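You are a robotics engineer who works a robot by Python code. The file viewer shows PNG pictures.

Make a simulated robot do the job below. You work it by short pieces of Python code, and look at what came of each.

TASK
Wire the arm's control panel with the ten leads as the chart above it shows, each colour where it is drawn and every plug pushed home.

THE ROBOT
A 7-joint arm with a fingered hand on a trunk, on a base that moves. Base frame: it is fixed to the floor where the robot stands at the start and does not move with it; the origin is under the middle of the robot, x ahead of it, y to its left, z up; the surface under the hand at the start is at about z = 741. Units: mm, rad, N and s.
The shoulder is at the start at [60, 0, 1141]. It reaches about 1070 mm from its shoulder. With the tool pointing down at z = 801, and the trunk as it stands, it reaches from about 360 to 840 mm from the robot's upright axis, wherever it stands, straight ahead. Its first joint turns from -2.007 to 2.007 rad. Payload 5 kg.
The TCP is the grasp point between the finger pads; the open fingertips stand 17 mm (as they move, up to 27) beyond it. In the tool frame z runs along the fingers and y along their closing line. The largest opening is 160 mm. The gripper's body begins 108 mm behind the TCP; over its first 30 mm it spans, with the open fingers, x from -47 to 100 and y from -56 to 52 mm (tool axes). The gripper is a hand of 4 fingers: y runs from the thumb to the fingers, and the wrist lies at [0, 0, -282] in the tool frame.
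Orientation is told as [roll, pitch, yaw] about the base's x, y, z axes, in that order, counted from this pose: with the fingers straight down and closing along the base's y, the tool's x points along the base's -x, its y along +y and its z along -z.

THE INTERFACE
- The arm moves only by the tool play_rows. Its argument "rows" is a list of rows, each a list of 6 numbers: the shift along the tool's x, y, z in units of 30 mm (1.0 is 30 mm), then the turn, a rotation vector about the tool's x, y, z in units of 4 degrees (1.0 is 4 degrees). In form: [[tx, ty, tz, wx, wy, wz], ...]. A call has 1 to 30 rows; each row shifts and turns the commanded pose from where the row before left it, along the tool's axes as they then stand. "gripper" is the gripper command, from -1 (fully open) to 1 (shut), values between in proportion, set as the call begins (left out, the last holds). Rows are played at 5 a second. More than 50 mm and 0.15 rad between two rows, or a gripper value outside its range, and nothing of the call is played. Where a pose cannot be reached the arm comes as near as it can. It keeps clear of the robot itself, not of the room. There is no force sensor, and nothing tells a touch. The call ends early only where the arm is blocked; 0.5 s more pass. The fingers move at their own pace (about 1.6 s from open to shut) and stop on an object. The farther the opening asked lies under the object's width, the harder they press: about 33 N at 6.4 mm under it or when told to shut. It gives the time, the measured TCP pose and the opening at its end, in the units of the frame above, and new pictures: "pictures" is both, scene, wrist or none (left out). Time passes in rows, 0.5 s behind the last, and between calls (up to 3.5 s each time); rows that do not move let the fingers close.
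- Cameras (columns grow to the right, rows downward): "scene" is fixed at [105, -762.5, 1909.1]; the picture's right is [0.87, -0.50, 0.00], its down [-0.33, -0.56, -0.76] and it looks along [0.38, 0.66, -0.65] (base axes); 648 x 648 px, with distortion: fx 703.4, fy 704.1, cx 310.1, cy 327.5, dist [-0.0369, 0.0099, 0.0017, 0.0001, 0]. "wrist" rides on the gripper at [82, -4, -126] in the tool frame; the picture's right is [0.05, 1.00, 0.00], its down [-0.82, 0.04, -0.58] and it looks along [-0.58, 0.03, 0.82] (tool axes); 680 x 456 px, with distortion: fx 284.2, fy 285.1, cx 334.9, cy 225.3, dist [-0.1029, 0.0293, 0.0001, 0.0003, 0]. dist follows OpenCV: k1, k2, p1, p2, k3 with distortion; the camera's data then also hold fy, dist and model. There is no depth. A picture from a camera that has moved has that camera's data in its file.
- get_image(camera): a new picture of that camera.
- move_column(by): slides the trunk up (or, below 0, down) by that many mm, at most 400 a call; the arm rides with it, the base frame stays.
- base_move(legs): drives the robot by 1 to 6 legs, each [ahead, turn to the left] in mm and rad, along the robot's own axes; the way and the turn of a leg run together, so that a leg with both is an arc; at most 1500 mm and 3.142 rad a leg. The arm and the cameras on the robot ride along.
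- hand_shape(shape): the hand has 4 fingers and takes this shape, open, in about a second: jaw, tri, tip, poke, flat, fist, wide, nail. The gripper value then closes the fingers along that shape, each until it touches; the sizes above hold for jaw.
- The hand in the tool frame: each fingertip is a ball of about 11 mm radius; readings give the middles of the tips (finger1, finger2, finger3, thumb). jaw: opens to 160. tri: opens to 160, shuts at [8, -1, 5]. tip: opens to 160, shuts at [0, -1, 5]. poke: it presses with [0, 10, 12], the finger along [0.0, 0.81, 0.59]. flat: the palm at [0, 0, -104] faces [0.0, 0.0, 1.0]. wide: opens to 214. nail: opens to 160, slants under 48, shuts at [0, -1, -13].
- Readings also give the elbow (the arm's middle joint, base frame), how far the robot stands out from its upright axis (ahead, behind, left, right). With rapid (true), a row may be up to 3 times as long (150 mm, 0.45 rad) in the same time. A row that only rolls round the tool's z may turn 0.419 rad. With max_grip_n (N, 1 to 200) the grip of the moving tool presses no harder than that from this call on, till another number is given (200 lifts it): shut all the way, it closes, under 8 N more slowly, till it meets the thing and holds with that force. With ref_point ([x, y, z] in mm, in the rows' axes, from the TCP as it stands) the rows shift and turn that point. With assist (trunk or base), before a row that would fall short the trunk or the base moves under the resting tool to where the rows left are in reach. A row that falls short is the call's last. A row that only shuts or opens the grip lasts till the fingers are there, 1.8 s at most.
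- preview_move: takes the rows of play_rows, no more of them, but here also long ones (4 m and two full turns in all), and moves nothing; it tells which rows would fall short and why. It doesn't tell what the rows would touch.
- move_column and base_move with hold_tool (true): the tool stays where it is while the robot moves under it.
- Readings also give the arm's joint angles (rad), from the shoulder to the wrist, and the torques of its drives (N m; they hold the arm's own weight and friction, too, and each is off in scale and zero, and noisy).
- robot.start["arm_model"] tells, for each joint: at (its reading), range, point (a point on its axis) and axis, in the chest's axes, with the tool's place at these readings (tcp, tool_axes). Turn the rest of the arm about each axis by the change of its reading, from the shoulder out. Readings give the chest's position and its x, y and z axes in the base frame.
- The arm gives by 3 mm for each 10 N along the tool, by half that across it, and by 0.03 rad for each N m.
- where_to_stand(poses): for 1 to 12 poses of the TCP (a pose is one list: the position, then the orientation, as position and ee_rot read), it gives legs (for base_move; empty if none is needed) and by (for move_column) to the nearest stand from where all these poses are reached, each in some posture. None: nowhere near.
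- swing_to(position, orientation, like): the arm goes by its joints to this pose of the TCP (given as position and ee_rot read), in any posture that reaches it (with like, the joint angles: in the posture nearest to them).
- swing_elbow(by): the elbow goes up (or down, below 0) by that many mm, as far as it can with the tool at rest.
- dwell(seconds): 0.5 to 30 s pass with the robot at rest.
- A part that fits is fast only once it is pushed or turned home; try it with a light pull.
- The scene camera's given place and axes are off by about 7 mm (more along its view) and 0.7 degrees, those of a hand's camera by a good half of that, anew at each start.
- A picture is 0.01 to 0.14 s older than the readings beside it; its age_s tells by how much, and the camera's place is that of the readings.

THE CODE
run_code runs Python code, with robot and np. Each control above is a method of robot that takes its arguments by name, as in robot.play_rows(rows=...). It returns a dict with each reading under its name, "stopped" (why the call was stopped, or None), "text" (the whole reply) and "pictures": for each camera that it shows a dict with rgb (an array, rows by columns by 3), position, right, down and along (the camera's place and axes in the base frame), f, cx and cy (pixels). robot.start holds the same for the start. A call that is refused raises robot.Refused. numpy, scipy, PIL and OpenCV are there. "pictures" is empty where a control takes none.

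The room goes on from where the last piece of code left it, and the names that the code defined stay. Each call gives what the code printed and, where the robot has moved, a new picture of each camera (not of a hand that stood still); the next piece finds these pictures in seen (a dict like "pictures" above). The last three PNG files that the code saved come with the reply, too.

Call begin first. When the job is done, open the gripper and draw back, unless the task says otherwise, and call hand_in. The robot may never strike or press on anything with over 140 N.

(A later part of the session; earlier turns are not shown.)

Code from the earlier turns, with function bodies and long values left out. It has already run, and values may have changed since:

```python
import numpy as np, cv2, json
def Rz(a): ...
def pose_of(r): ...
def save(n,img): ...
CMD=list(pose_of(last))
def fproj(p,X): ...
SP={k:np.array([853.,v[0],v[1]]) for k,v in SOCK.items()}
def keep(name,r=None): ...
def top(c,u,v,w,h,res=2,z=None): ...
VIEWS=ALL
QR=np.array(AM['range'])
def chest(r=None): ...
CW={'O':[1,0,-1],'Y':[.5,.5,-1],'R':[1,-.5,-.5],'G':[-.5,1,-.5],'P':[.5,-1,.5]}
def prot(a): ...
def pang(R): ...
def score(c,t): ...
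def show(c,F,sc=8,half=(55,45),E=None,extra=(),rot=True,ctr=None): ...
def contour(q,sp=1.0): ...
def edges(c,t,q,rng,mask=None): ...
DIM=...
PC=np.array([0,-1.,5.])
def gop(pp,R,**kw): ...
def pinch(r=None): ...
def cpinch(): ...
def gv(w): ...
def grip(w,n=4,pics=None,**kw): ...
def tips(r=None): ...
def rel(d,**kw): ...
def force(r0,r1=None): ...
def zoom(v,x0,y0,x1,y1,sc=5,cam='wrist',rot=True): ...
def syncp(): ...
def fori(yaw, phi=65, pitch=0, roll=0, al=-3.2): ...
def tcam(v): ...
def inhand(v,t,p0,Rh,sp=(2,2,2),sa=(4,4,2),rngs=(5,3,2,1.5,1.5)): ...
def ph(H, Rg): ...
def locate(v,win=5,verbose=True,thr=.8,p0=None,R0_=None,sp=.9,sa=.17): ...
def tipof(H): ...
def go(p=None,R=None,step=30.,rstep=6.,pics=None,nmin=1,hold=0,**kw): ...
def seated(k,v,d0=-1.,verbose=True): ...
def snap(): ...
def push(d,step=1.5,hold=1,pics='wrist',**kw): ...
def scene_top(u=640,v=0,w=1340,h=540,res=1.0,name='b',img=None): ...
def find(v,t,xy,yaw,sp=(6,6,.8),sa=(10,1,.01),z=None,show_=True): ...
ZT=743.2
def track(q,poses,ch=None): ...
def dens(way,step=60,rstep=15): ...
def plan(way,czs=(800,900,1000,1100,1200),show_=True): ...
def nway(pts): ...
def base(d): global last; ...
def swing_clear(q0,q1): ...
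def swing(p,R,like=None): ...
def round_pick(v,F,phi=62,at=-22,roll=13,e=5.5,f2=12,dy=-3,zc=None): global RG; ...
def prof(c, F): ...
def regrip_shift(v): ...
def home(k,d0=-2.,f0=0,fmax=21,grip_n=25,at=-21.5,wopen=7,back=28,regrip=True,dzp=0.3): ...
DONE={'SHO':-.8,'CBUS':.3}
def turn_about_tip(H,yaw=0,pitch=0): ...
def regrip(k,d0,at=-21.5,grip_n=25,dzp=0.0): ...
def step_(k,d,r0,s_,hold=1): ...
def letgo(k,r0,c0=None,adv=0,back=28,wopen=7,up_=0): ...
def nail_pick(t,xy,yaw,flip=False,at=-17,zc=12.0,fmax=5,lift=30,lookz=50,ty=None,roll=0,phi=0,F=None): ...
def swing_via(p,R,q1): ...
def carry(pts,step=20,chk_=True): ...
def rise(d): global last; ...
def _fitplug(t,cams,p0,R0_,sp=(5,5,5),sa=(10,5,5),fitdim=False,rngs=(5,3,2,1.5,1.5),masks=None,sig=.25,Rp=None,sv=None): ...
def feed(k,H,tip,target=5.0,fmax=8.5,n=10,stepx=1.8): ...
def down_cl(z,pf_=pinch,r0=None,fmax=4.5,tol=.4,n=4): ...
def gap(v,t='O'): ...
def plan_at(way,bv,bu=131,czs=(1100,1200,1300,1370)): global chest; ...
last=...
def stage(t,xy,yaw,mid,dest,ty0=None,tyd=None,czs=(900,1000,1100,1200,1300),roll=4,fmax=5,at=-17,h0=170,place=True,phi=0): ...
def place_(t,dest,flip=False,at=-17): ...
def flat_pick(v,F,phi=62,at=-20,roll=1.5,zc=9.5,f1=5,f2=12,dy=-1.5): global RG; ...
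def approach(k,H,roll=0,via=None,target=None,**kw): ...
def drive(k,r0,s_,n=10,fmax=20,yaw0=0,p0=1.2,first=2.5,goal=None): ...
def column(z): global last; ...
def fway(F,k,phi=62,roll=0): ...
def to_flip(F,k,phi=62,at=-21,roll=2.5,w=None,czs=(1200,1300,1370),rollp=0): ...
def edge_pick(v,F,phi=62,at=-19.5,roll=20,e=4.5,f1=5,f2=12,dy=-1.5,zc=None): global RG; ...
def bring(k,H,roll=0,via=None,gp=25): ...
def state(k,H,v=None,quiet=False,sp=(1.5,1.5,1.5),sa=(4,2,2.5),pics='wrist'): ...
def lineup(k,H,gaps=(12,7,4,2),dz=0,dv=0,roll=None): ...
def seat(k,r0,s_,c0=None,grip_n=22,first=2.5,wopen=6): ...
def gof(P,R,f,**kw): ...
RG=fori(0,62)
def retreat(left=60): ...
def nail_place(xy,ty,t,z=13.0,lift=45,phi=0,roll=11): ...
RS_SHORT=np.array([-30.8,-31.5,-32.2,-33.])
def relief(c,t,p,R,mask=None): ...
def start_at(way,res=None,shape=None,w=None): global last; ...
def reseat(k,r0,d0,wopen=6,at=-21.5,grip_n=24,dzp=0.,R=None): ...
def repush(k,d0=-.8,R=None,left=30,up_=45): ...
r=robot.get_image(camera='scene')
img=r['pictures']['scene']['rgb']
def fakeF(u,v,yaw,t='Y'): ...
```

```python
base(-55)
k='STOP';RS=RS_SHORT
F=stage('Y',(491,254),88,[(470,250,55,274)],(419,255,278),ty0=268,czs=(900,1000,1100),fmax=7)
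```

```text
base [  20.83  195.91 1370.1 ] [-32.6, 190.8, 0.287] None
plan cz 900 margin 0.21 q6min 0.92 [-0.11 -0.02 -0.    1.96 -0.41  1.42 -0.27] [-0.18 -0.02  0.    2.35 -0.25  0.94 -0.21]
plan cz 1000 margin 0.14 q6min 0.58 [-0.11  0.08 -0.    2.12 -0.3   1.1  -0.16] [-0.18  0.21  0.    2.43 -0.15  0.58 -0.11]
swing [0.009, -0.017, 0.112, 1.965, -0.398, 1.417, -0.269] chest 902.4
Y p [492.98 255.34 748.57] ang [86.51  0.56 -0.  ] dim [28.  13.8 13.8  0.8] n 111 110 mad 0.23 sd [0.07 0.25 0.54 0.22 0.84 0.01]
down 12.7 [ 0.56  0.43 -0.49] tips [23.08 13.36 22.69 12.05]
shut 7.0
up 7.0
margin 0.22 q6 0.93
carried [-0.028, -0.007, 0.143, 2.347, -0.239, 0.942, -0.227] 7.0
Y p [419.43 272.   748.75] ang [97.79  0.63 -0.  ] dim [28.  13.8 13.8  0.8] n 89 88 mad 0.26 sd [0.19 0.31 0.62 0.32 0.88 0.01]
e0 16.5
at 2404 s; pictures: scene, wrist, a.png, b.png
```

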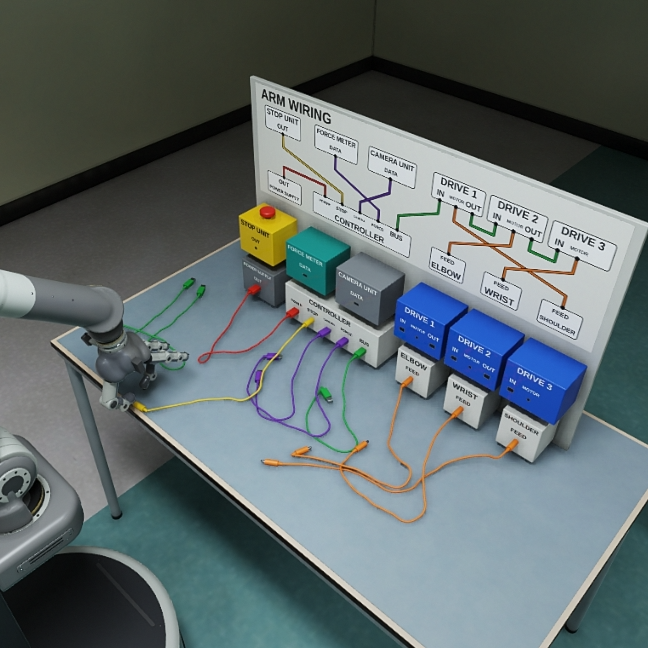

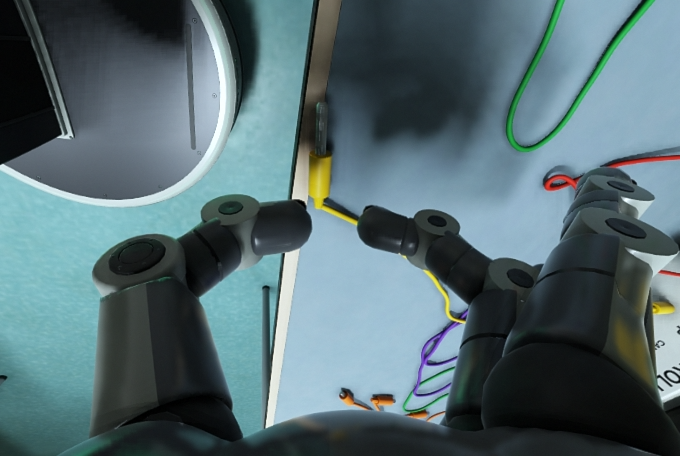

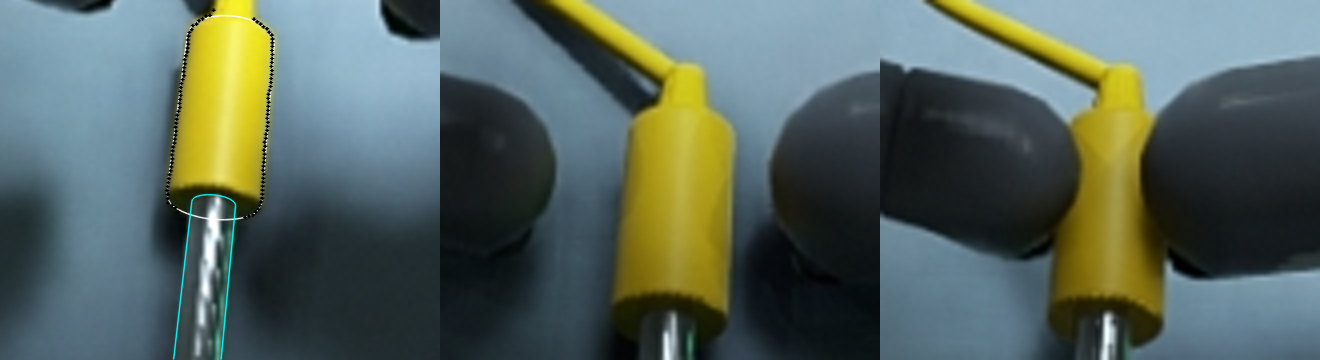

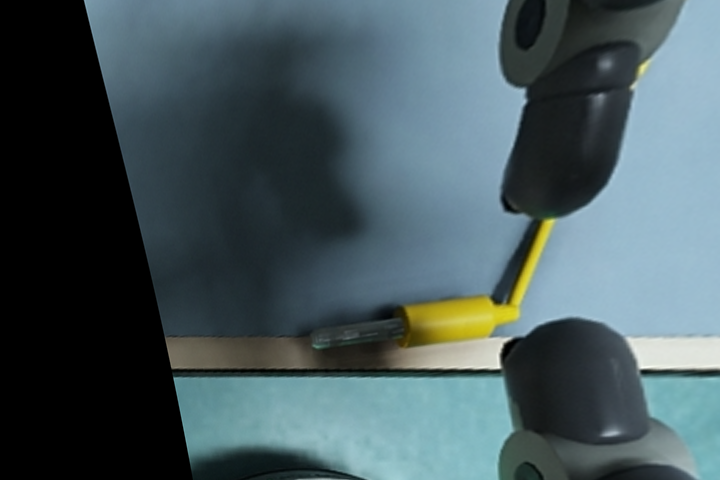

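```python
v,F=to_flip(F,k,roll=-8,rollp=-15,czs=(1300,1370))
H=edge_pick(v,F,roll=17,e=5,at=-18.5)
```

```text
plan cz 1370 margin 0.45 q6min 0.97 [ 0.53  1.34  0.    1.9  -1.65 -1.26  1.49] [-0.37  1.4  -0.    1.38  0.96 -0.97  1.25]
plan cz 1300 margin 0.31 q6min 0.94 [ 0.53  1.16 -0.    2.05 -1.66 -1.28  1.54] [-0.37  1.23 -0.    1.53  0.97 -0.94  1.22]
swing [0.538, 1.346, 0.002, 1.908, -1.655, -1.25, 1.489] chest 1371.6
Y p [417.48 271.58 748.67] ang [97.52  0.24 -0.  ] dim [28.  13.8 13.8  0.8] n 112 110 mad 0.23 sd [0.1  0.31 0.5  0.28 0.94 0.01]
edge 405.1 e0 14.8 shift -9.9
down 6.1/5.8 [-0.26 -0.33  0.01] [79.28 14.73 27.52 -4.13] off [-0.46 -1.41]
shut 12.6 6.4 [-0.59 -0.95  1.63] gap 10.6
up 11.3 gap 9.1
in hand: front [18.26 -0.14 -2.9 ] ang [ 2.45 -1.19  0.  ] n 66 65 mad 0.10 sd [0.46 0.21 0.45 0.7  1.61 0.1 ]
[(0.0, 64), (0.0, 65)]
at 2435 s; pictures: scene, wrist, a.png
```

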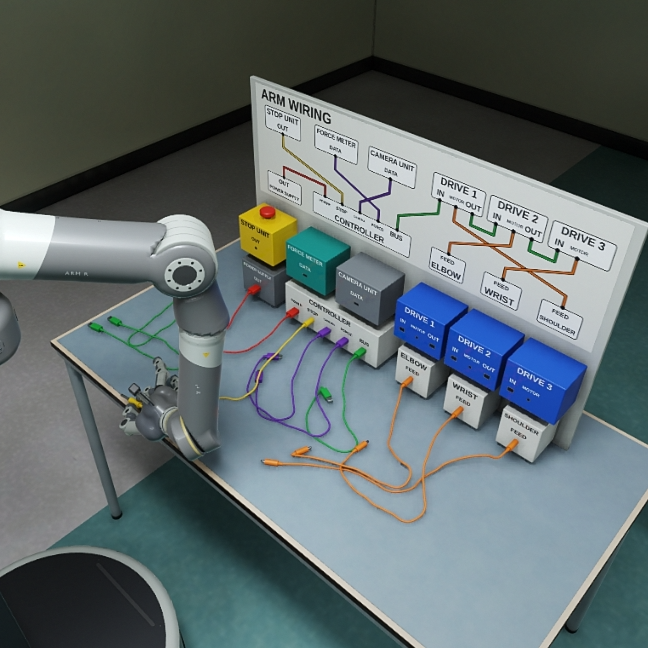

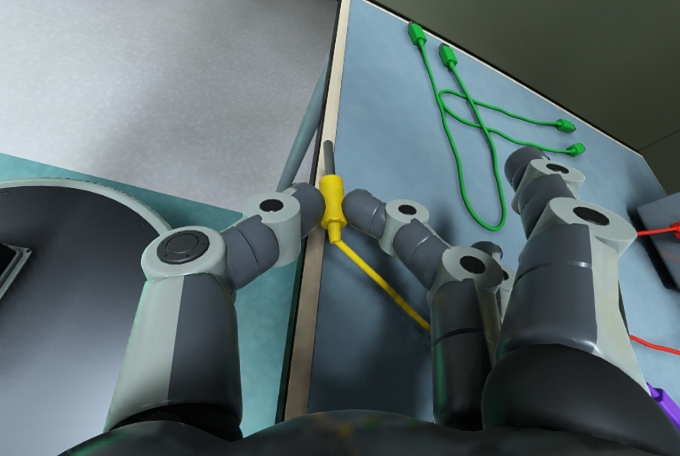

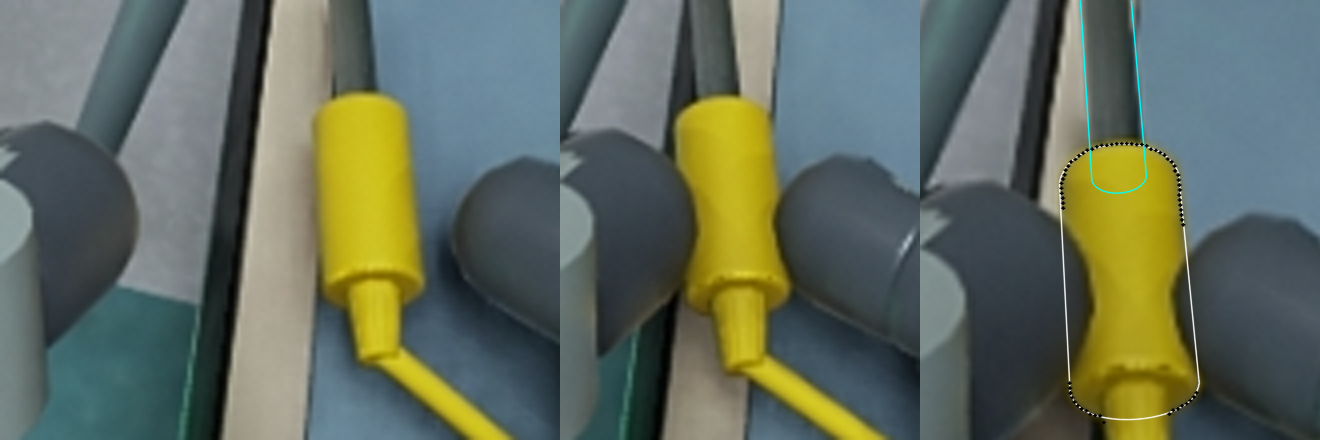

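```python
def repinch(H,y,roll,zc,dz0=2.5,wl=3.5,f1=5,f2=12,phi=62,at=-18.5):
    global RG
    t=H['t'];W=DIM[t][1];r0=last
    z,f=down_cl(DIM[t][2]/2+dz0,r0=r0);print('rest',z,f)
    push(0,hold=3,pics=None,gripper=gv(W+wl),max_grip_n=200)
    RG=fori(0,phi,roll=roll);gop(cpinch(),Rz(y)@RG,step=3,rstep=2,hold=0)
    z,f=down_cl(zc,r0=r0);a=snap();print('down %.1f/%.1f'%(z,zc),f,tips()[:,2]-ZT)
    push(0,hold=8,pics='wrist',gripper=1.,max_grip_n=f1);b=VIEWS[-1];print('shut',last['opening'],'%.1f'%(pinch()[2]-ZT),force(r0),'gap %.1f'%gap(b,t))
    push([0,0,27],step=4,hold=0,pics=None);syncp();grip(None,3,max_grip_n=f2,pics='both');c=keep('x');print('up',last['opening'],'gap %.1f'%gap(c,t))
    Hs=[inhand(c,t,RG.T@np.array([x0,0,-.5])+PC,RG.T@prot([1.5,0,rr]),sp=(3,3,1.5),sa=(5,2,.1 if t in 'OY' else 6),rngs=(7,5,3,2,1.5,1.5)) for x0 in (-at+1,-at-3) for rr in ((0,) if t in 'OY' else (0,roll/2,roll))]
    H=max(Hs,key=lambda h:h['inl']-20*h['mad']);ph(H,RG)
    save('a',np.hstack([zoom(a,260,150,400,260,4,rot=False)[:440],zoom(b,290,150,380,260,4,rot=False),show(tcam(c),H,5,(40,44),E=H['E'][0],rot=False)]))
    return H
print('gap now %.1f'%gap(snap(),'Y'),last['opening'])
H=repinch(H,96,-21,4.0)
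```

```text
gap now 9.1 11.3
rest 8.227754850454858 [-0.37 -0.27  0.4 ]
down 2.9/4.0 [0.07 0.24 0.59] [83.56  9.33 34.05 -4.26]
shut 6.5 5.1 [ 1.87 -0.06  4.2 ] gap 11.7
up 6.3 gap 11.2
in hand: front [19.69  0.27 -0.84] ang [ 2.11 -0.46  0.  ] n 69 66 mad 0.21 sd [0.51 0.27 0.47 0.85 1.66 0.1 ]
at 2447 s; pictures: scene, wrist, a.png
```

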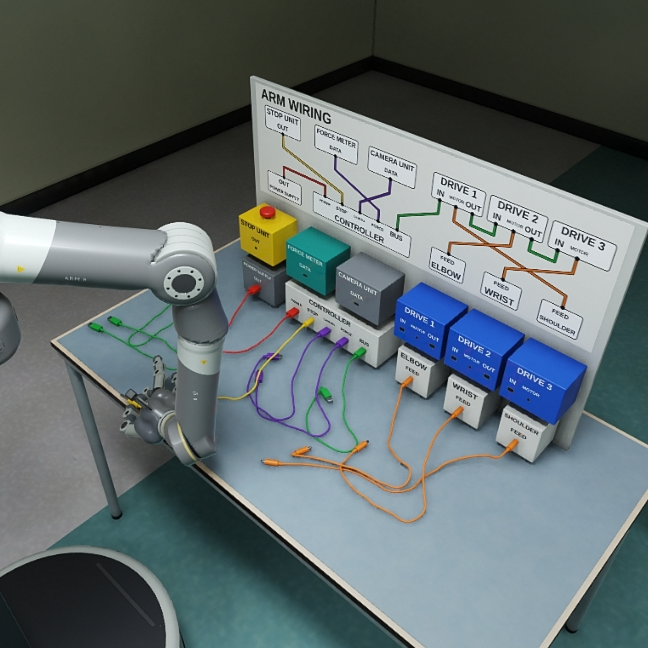

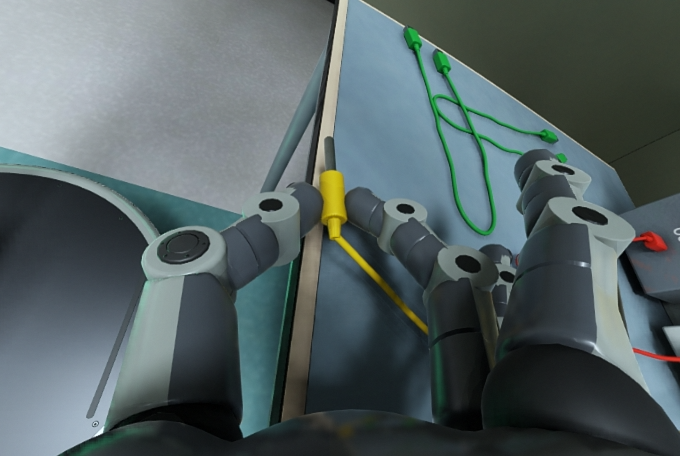

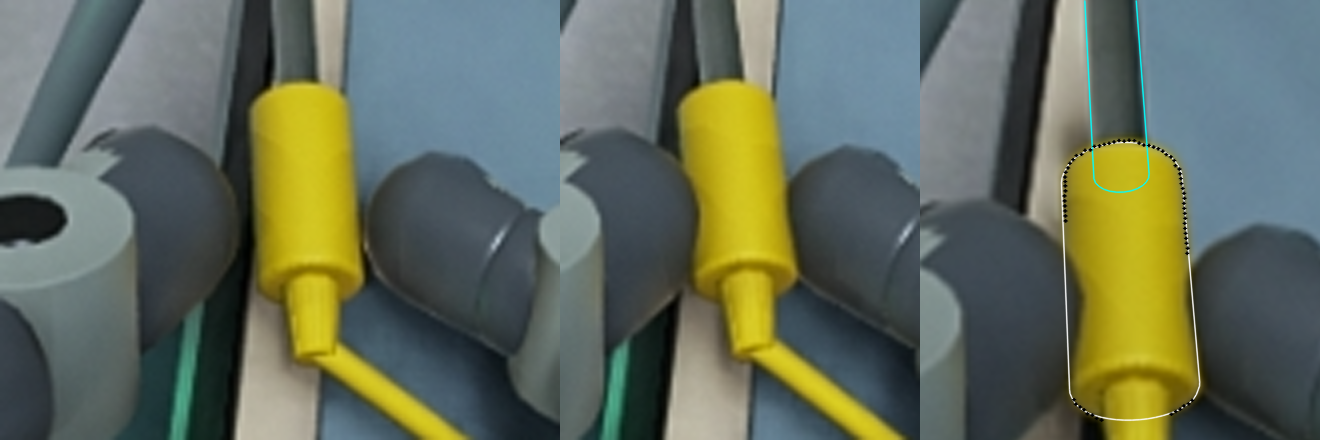

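```python
p,R=pose_of(last);print((tips()-p)@R)
RG=fori(0,62);H['R']=RG.T@prot(np.r_[pang(RG@H['R'])[:2],0]);ph(H,RG)
bring(k,H,roll=-3)
v,H1,tip,Rw=lineup(k,H)
print('f1clear %.1f'%(SP[k][0]-tips()[0,0]-11),'hand',pang(CMD[1]@RG.T),'gap %.1f'%gap(v,H['t']))
v0=v
```

```text
[[ 30.1 100.9   2.5]
 [  0.5  14.    7.3]
 [-30.1 100.3   2.1]
 [ -0.4 -17.9   3.5]]
in hand: front [19.69  0.56 -0.69] ang [2.13 0.33 0.  ] n 69 66 mad 0.21 sd [0.51 0.27 0.47 0.85 1.66 0.1 ]
q [0.379, 1.716, 0.883, 1.679, 0.564, -1.518, 0.949] chest 1376.1 gaps [10.9 10.8 10.5]
tip [-25.86   2.31   1.22] ang [ 2.7  -0.24 -3.77] | hand [20.02  0.48 -0.99] [ 4.71  0.15 -0.91] inl 55 4 marks 11
tip [-4.23  0.44 -0.03] ang [ 0.24  0.69 -3.23] | hand [20.2   0.53 -1.07] [ 5.02  0.92 -0.35] inl 53 4 marks 9
tip [-2.12 -0.22  0.14] ang [ 0.27  0.88 -3.09] | hand [20.19  0.54 -1.  ] [ 5.01  1.11 -0.2 ] inl 52 4 marks 8
f1clear 41.5 hand [-4.93 -0.12 -3.  ] gap 10.8
at 2462 s; pictures: scene, wrist, a.png
```

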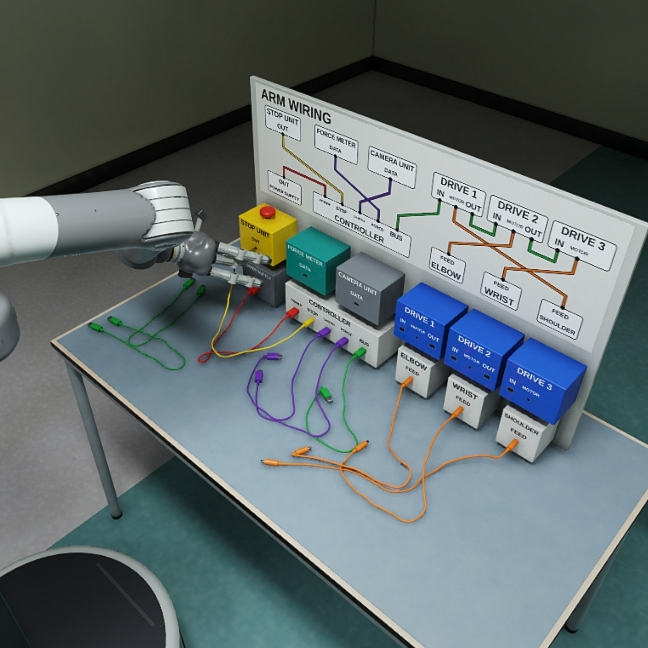

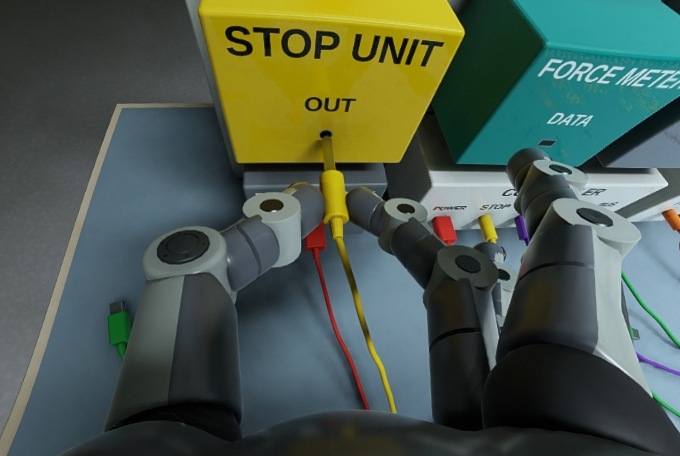

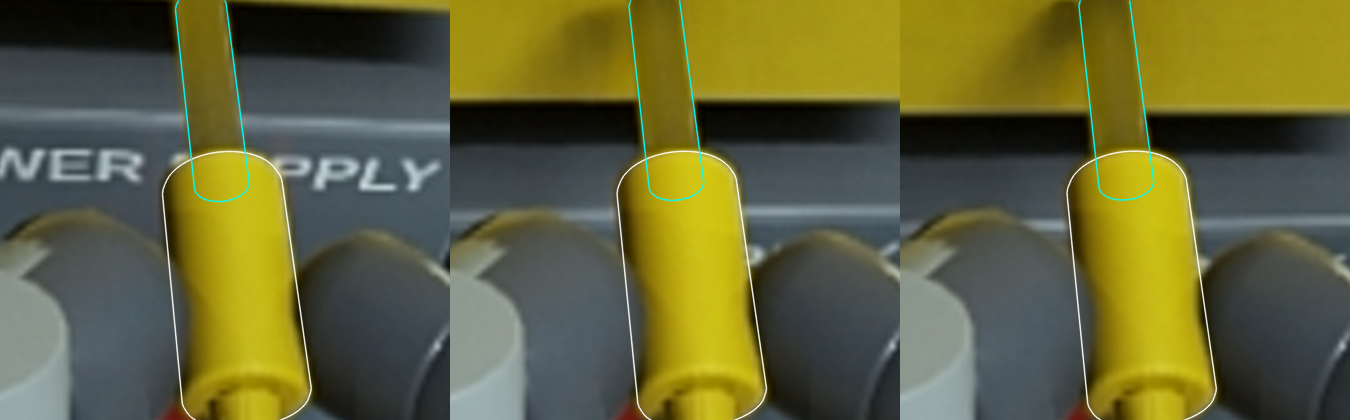

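```python
c=v['cam'];im=zoom(v,305,115,355,175,12,rot=False)
def mark(im,c,P,x0,y0,s,col=(0,255,255)):
    q=fproj(c,np.array(P));cv2.circle(im,(int((q[0]-x0+.5)*s),int((q[1]-y0+.5)*s)),2,col,-1)
im=np.ascontiguousarray(im)
for a in np.linspace(0,2*np.pi,24):
    mark(im,c,SP[k]+3.4*np.array([0,np.cos(a),np.sin(a)]),305,115,12,(255,0,0))
    mark(im,c,SP[k]+tip+3.17*np.array([0,np.cos(a),np.sin(a)]),305,115,12)
save('a',im)
```

```text
at 2462 s; pictures: a.png
```

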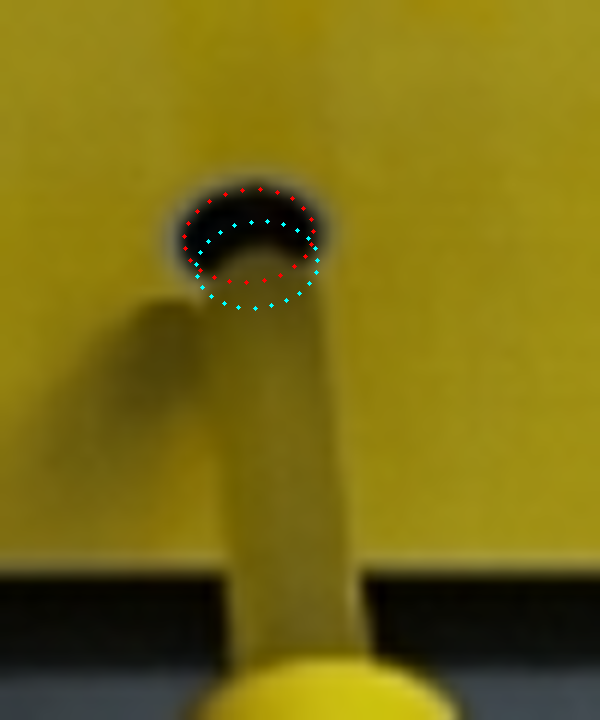

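```python
H=H1;r0=last;c0=CMD[0].copy();log=[];ims=[]
d=np.array([1.5,.35,0])
for i in range(10):
    v=push(d,hold=0);f=force(r0);locate(v,verbose=False);tp=v['lp']+v['lR']@tipof(H)-SP[k]
    log.append(np.r_[f,tp]);ims.append(zoom(v,295,115,375,245,4,rot=False))
    d=np.array([2,0,0.])
    if f[0]<-6: break
print(np.round(log,1));save('a',np.hstack([ims[0],ims[len(ims)//3],ims[2*len(ims)//3],ims[-1]]))
```

```text
[[-2.4 -1.   1.7 -0.8  1.1 -0.2]
 [ 0.8  0.4 -1.   1.6  0.9  0.3]
 [-0.7 -0.3  0.5  3.2  0.5  0.4]
 [-0.8  0.1 -0.2  5.6  0.1  0.6]
 [-1.6 -0.7  0.8  7.5  0.1  0.3]
 [-1.7 -0.6  0.7  9.9  0.1  0.4]
 [-2.  -0.  -0.3 11.3 -0.2  0.7]
 [-3.9 -0.6  0.4 12.6  0.1  0.3]
 [-6.4 -0.8  0.2 14.5 -0.   0.4]]
at 2468 s; pictures: scene, wrist, a.png
```

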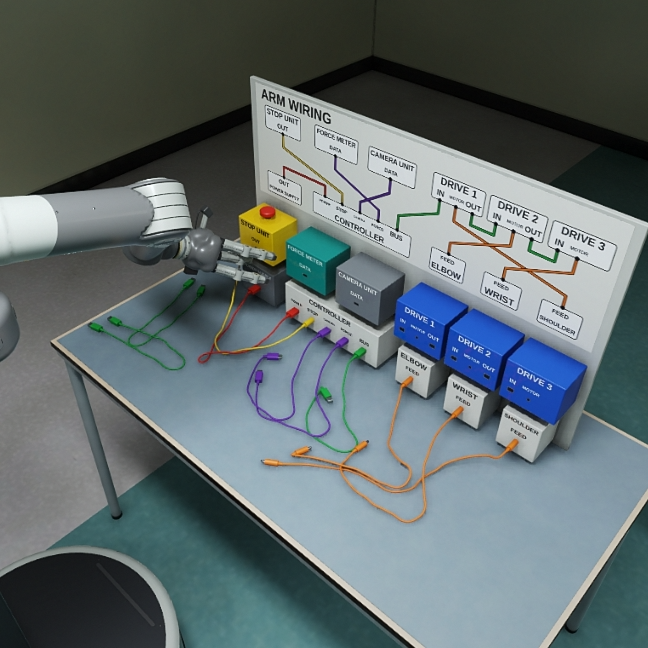

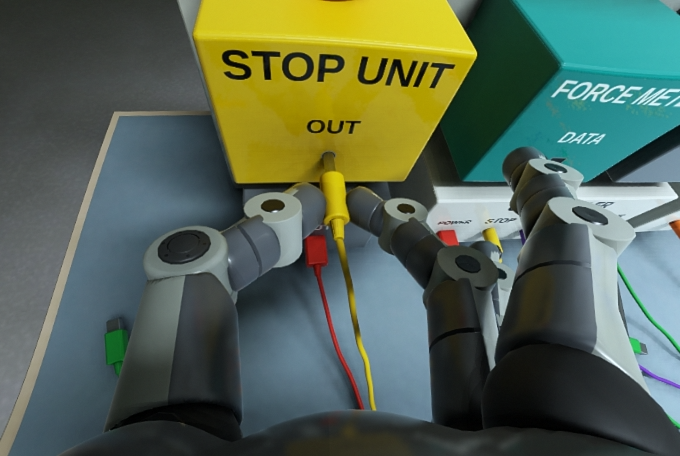

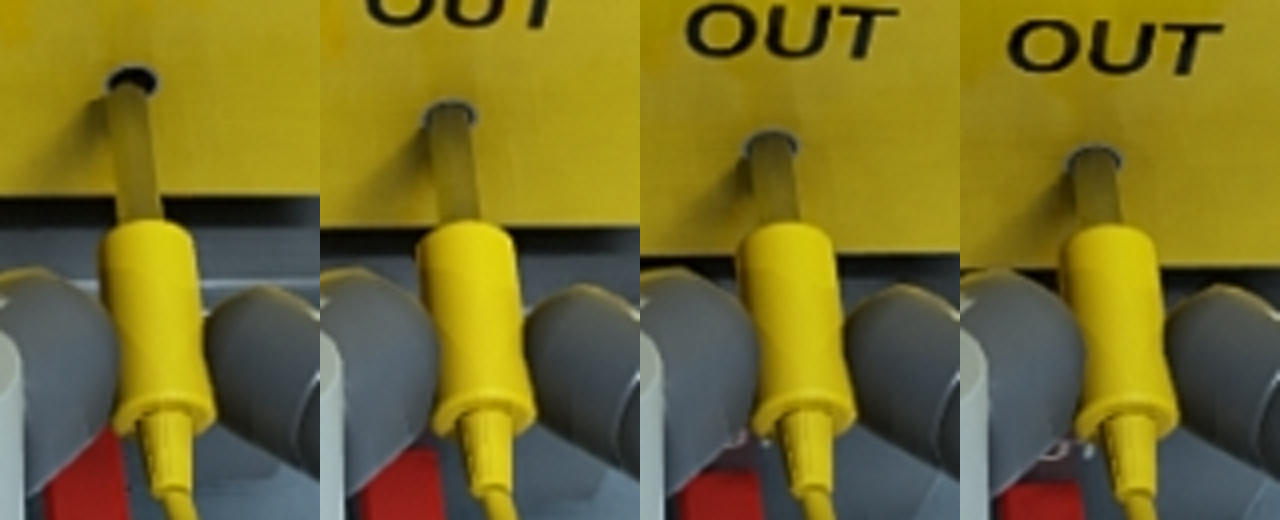

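```python
print(CW)
F=seated(k,v,d0=-16);save('a',show(v['cam'],F,6,(45,50),E=F['E'][0],rot=False))
```

```text
{'O': [1, 0, -1], 'Y': [0.5, 0.5, -1], 'R': [1, -0.5, -0.5], 'G': [-0.5, 1, -0.5], 'P': [0.5, -1, 0.5]}
STOP seat [-16.54  -0.11   0.05] ang [ 0.89 -0.55  0.  ] inl 28 marks 6 | pinch [-35.64   1.03   1.08]
at 2468 s; pictures: a.png
```

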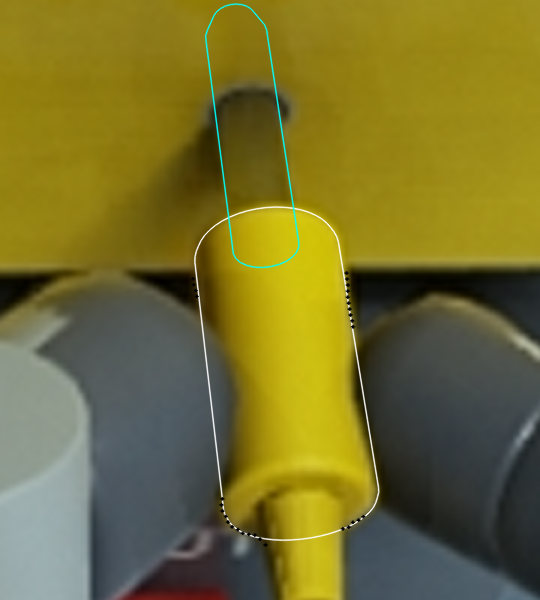

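```python
edges0=edges
def edgesYY(c,t,q,rng,mask=None):
    P,N,I,J,FR=contour(q);S=score(c,t)
    ds=np.arange(-rng-2,rng+2.01,.25)
    XY=(P[:,None,:]+N[:,None,:]*ds[None,:,None]).astype(np.float32)
    F=cv2.remap(S,XY[...,0],XY[...,1],cv2.INTER_LINEAR,borderMode=cv2.BORDER_REPLICATE)
    out=[];k=8
    for j in range(len(P)):
        x,y=P[j]
        if not(3<x<S.shape[1]-4 and 3<y<S.shape[0]-4): continue
        if mask is not None and mask[int(round(y)),int(round(x))]: continue
        f=F[j]
        ok=(f[:-2*k]>18)&((f[2*k:]<np.maximum(0.3*f[:-2*k],12))|((f[:-2*k]-f[2*k:]>28)&(N[j,0]>-.6)))
        if not ok.any(): continue
        G=f[k-2:-k-2]-f[k+2:len(f)-k+2]
        i=np.argmax(np.where(ok,G*np.exp(-.5*(ds[k:-k]/(rng+.5))**2),-1))+k
        a=f[i-6:i-3].mean();b=f[i+4:i+7].mean()
        if a-b<16: continue
        w=np.clip((f[i-5:i+6]-b)/(a-b),0,1)
        d=ds[i-5]-.125+w.sum()*.25
        out.append(np.r_[P[j]+N[j]*d,N[j],I[j],J[j],FR[j]])
    return np.array(out).reshape(-1,7)
def edges(c,t,q,rng,mask=None): return (edgesYY if t=='Y' and YY[0] else edges0)(c,t,q,rng,mask)
YY=[True]
F=seated(k,v,d0=-16);save('a',show(v['cam'],F,6,(45,50),E=F['E'][0],rot=False))
```

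```text
STOP seat [-16.4   -0.13   0.07] ang [ 0.93 -0.18  0.01] inl 59 marks 6 | pinch [-35.64   1.03   1.08]
at 2468 s; pictures: a.png
```

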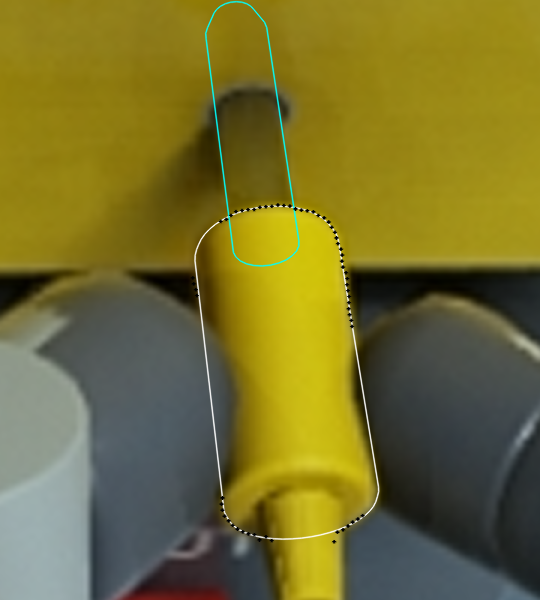

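```python
r1,c0=reseat(k,r0,-16.4)
```

```text
STOP seat [-16.97  -0.1   -0.13] ang [1.31 2.16 0.02] inl 114 marks 7 | pinch [-37.27   0.89   0.83]
F(3) seat yaw pitch pinch inl
[[ -4.1  -0.6   0.2 -13.8   0.6  -1.  -34.   59. ]
 [ -4.2  -0.2   1.1 -13.    0.6  -0.4 -32.7  58. ]
 [-10.9  -1.7   4.1 -12.5   0.   -0.5 -32.   53. ]
 [-14.2  -2.7   4.7 -12.2   0.   -0.2 -31.4  54. ]
 [-17.7  -3.5   5.7 -12.   -0.1  -0.4 -30.9  54. ]
 [-18.5  -3.6   5.2 -11.    0.1   0.1 -29.6  51. ]
 [-12.5  -2.    3.5  -5.6   0.2  -0.1 -24.5  52. ]
 [-14.7  -2.    5.1  -3.4   0.1  -0.5 -22.1  50. ]
 [-15.2  -2.1   5.9  -0.9   0.1   0.1 -19.6  52. ]
 [-21.   -3.6   7.6  -0.4   0.1   0.  -18.7  52. ]
 [-18.9  -3.2   6.3  -0.3   0.2   0.3 -18.7  52. ]
 [-25.6  -4.3   5.9  -0.4   0.1   0.2 -17.6  52. ]]
f1clear 4.8 gap 9.6
eased [0.45 2.39 0.42]
STOP seat [ 0.18  0.01 -0.13] ang [ 1.45  1.2  -0.03] inl 96 marks 5 | pinch [-24.91  -0.02  -1.75]
at 2489 s; pictures: scene, wrist, c.png
```

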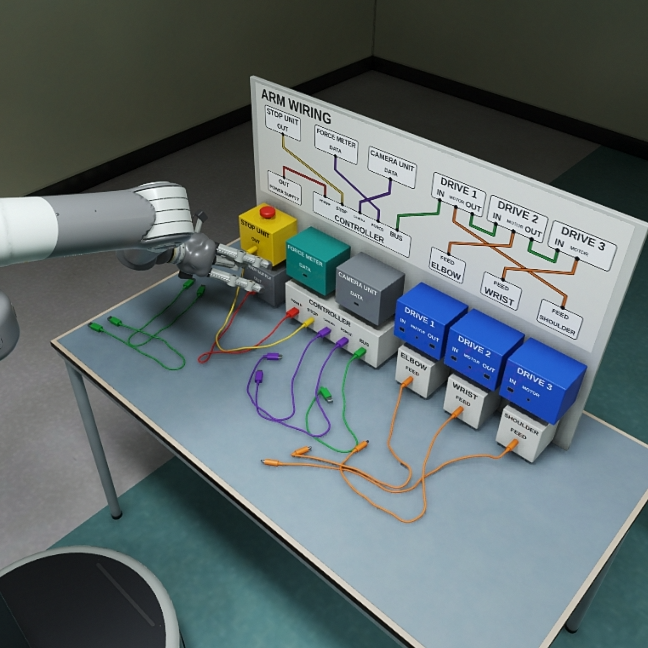

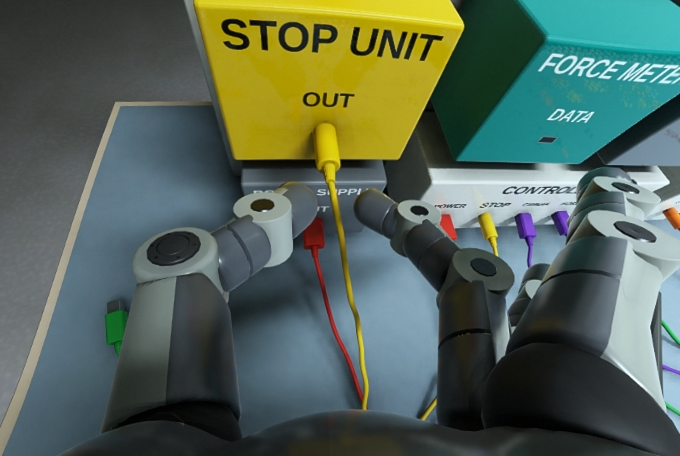

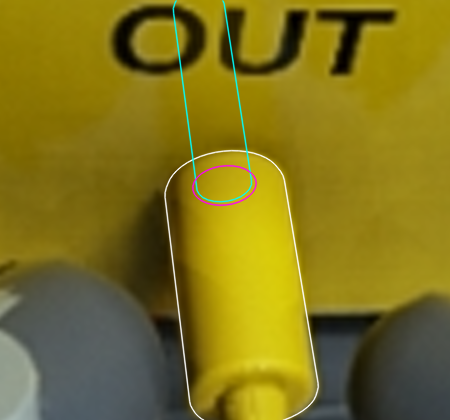

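```python
YY[0]=False
def retreat_up(left=0):
    rel([-20,0,22],step=10);rel([-40,left,25],step=14);c=CMD[0];go(np.array([720,c[1],985.]),fori(0,48),step=20)
retreat_up()
scene_top(640,60,700,500,2,'b');print(DONE)
```

```text
{'SHO': 0.04, 'CBUS': 0.3, 'WRI': 0.24, 'ELB': 0.14, 'CFORCE': 0.38, 'CCAM': 0.85, 'CSTOP': 0.41, 'CPOW': 0.41, 'PS': 0.53, 'STOP': 0.18}
at 2493 s; pictures: scene, wrist, b.png
```

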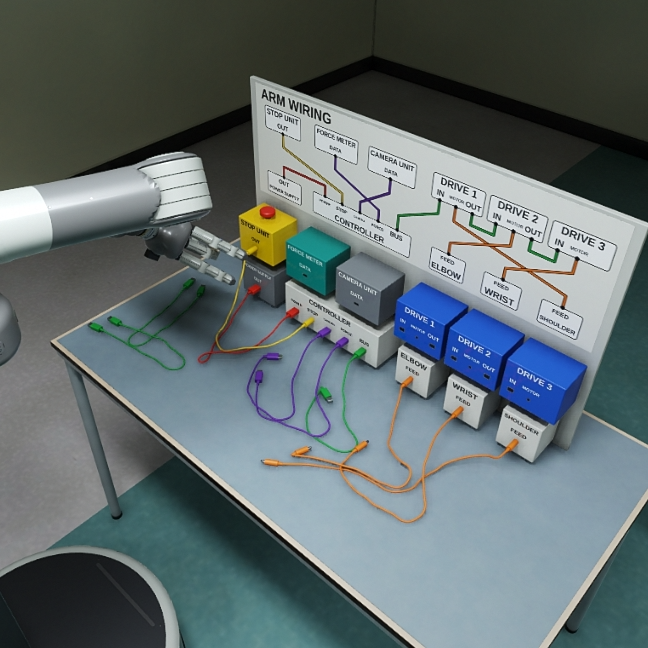

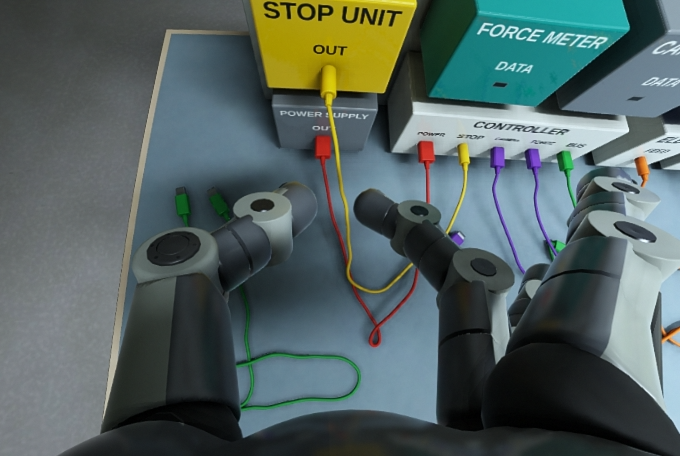

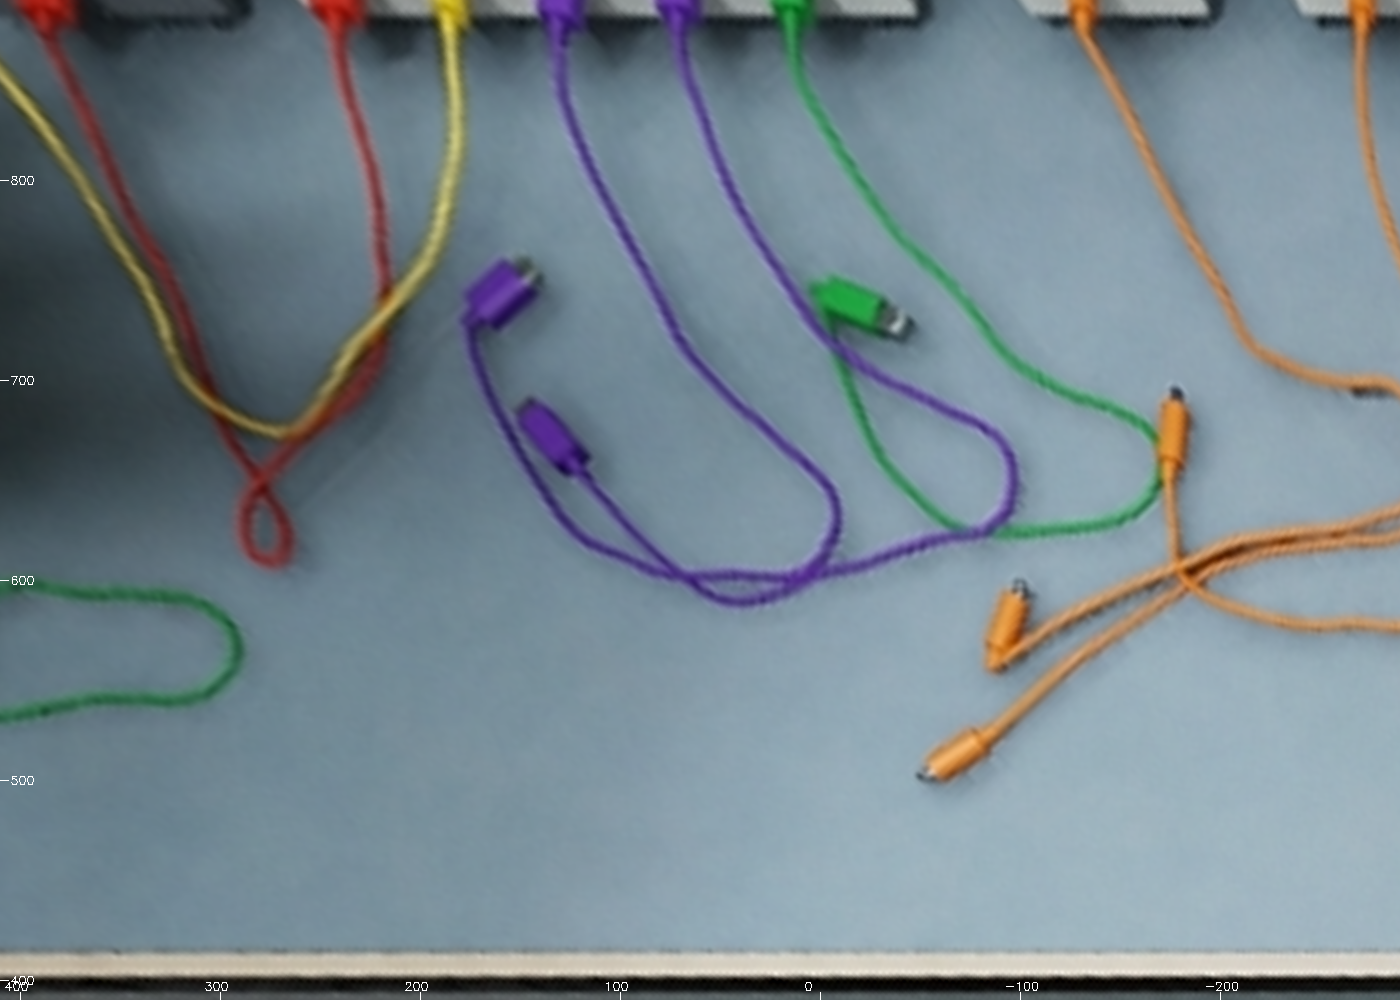

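```python
k='CU';RS=RS_SHORT
Fb=stage('P',(755,140),-45,[(700,165,60,150),(560,250,90,220),(470,320,55,272)],(419,345,279),ty0=135,czs=(900,1000,1100),fmax=7,h0=170)
```

```text
plan cz 900 margin 0.29 q6min 0.95 [ 0.06  0.58 -0.    1.14 -0.52  1.71  1.77] [-0.42  0.05  0.    2.28 -0.25  0.95  0.01]
plan cz 1000 margin 0.22 q6min 0.61 [ 0.06  0.63 -0.    1.31 -0.4   1.42  1.88] [-0.42  0.26  0.    2.35 -0.16  0.61  0.1 ]
via 1 [102.58 189.05]
swing [0.04, 0.588, -0.033, 1.126, -0.513, 1.723, 1.751] chest 897.3
P p [752.04 146.58 749.54] ang [-48.68  -0.13  -0.  ] dim [27.9 16.6 11.2  2.2] n 100 99 mad 0.17 sd [0.27 0.27 0.53 0.21 0.94 0.01]
down 14.1 [1.85 0.58 3.44] tips [23.63 15.74 24.08 14.29]
shut 8.0
up 3.1
margin 0.29 q6 0.96
carried [0.052, 0.052, 0.48, 2.271, -0.284, 0.965, 0.026] 3.0
P p [415.69 362.14 747.02] ang [98.65  0.97 -0.  ] dim [27.9 16.6 11.2  2.2] n 91 90 mad 0.22 sd [0.18 0.37 0.61 0.28 0.93 0.01]
e0 13.1
at 2535 s; pictures: scene, wrist, a.png, b.png
```

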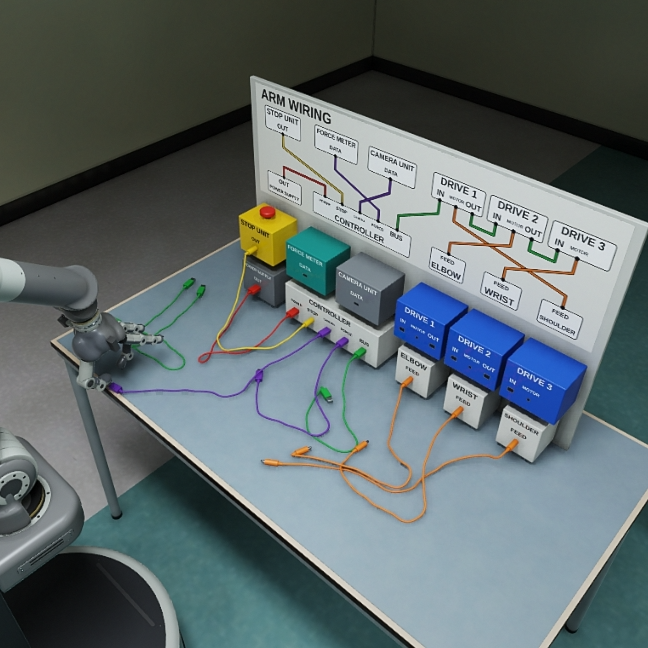

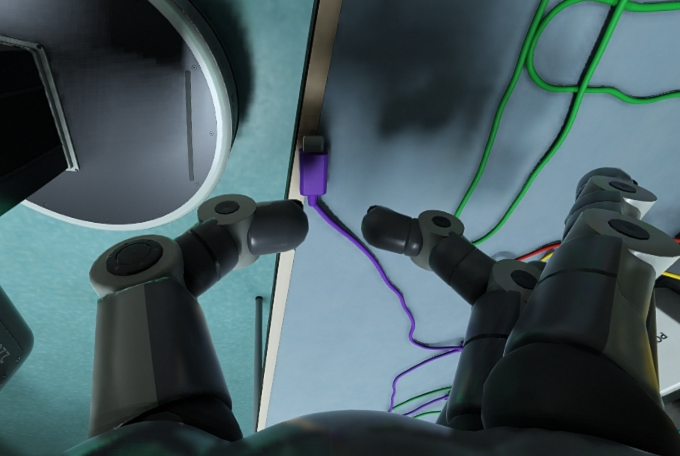

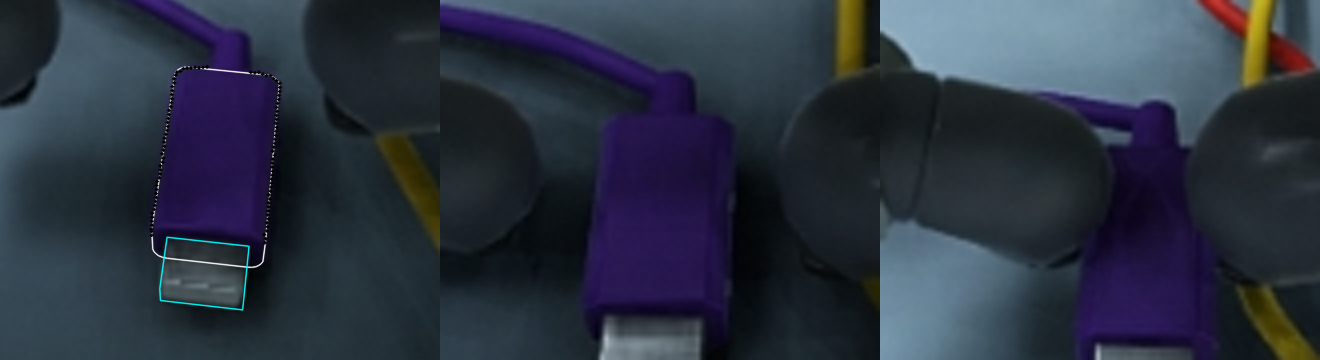

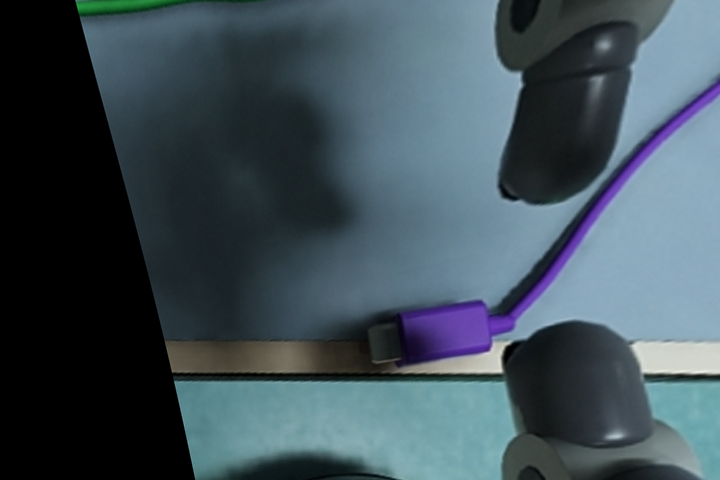

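```python
scene_top(640,120,600,500,2,'b')
way=nway([(419,345,120,279),(560,200,120,240),(640,125,90,215)])
for p,R in way: go(p,R,step=20)
v=snap();save('a',top(v['cam'],670,130,200,160,5))
Fa=find(v,'P',(686,140),35)
```

```text
P p [682.4  142.7  749.44] ang [40.36 -0.18  0.  ] dim [27.9 16.6 11.2  2.2] n 85 79 mad 0.15 sd [0.19 0.19 0.65 0.27 0.98 0.01]
at 2541 s; pictures: scene, wrist, b.png, a.png
```

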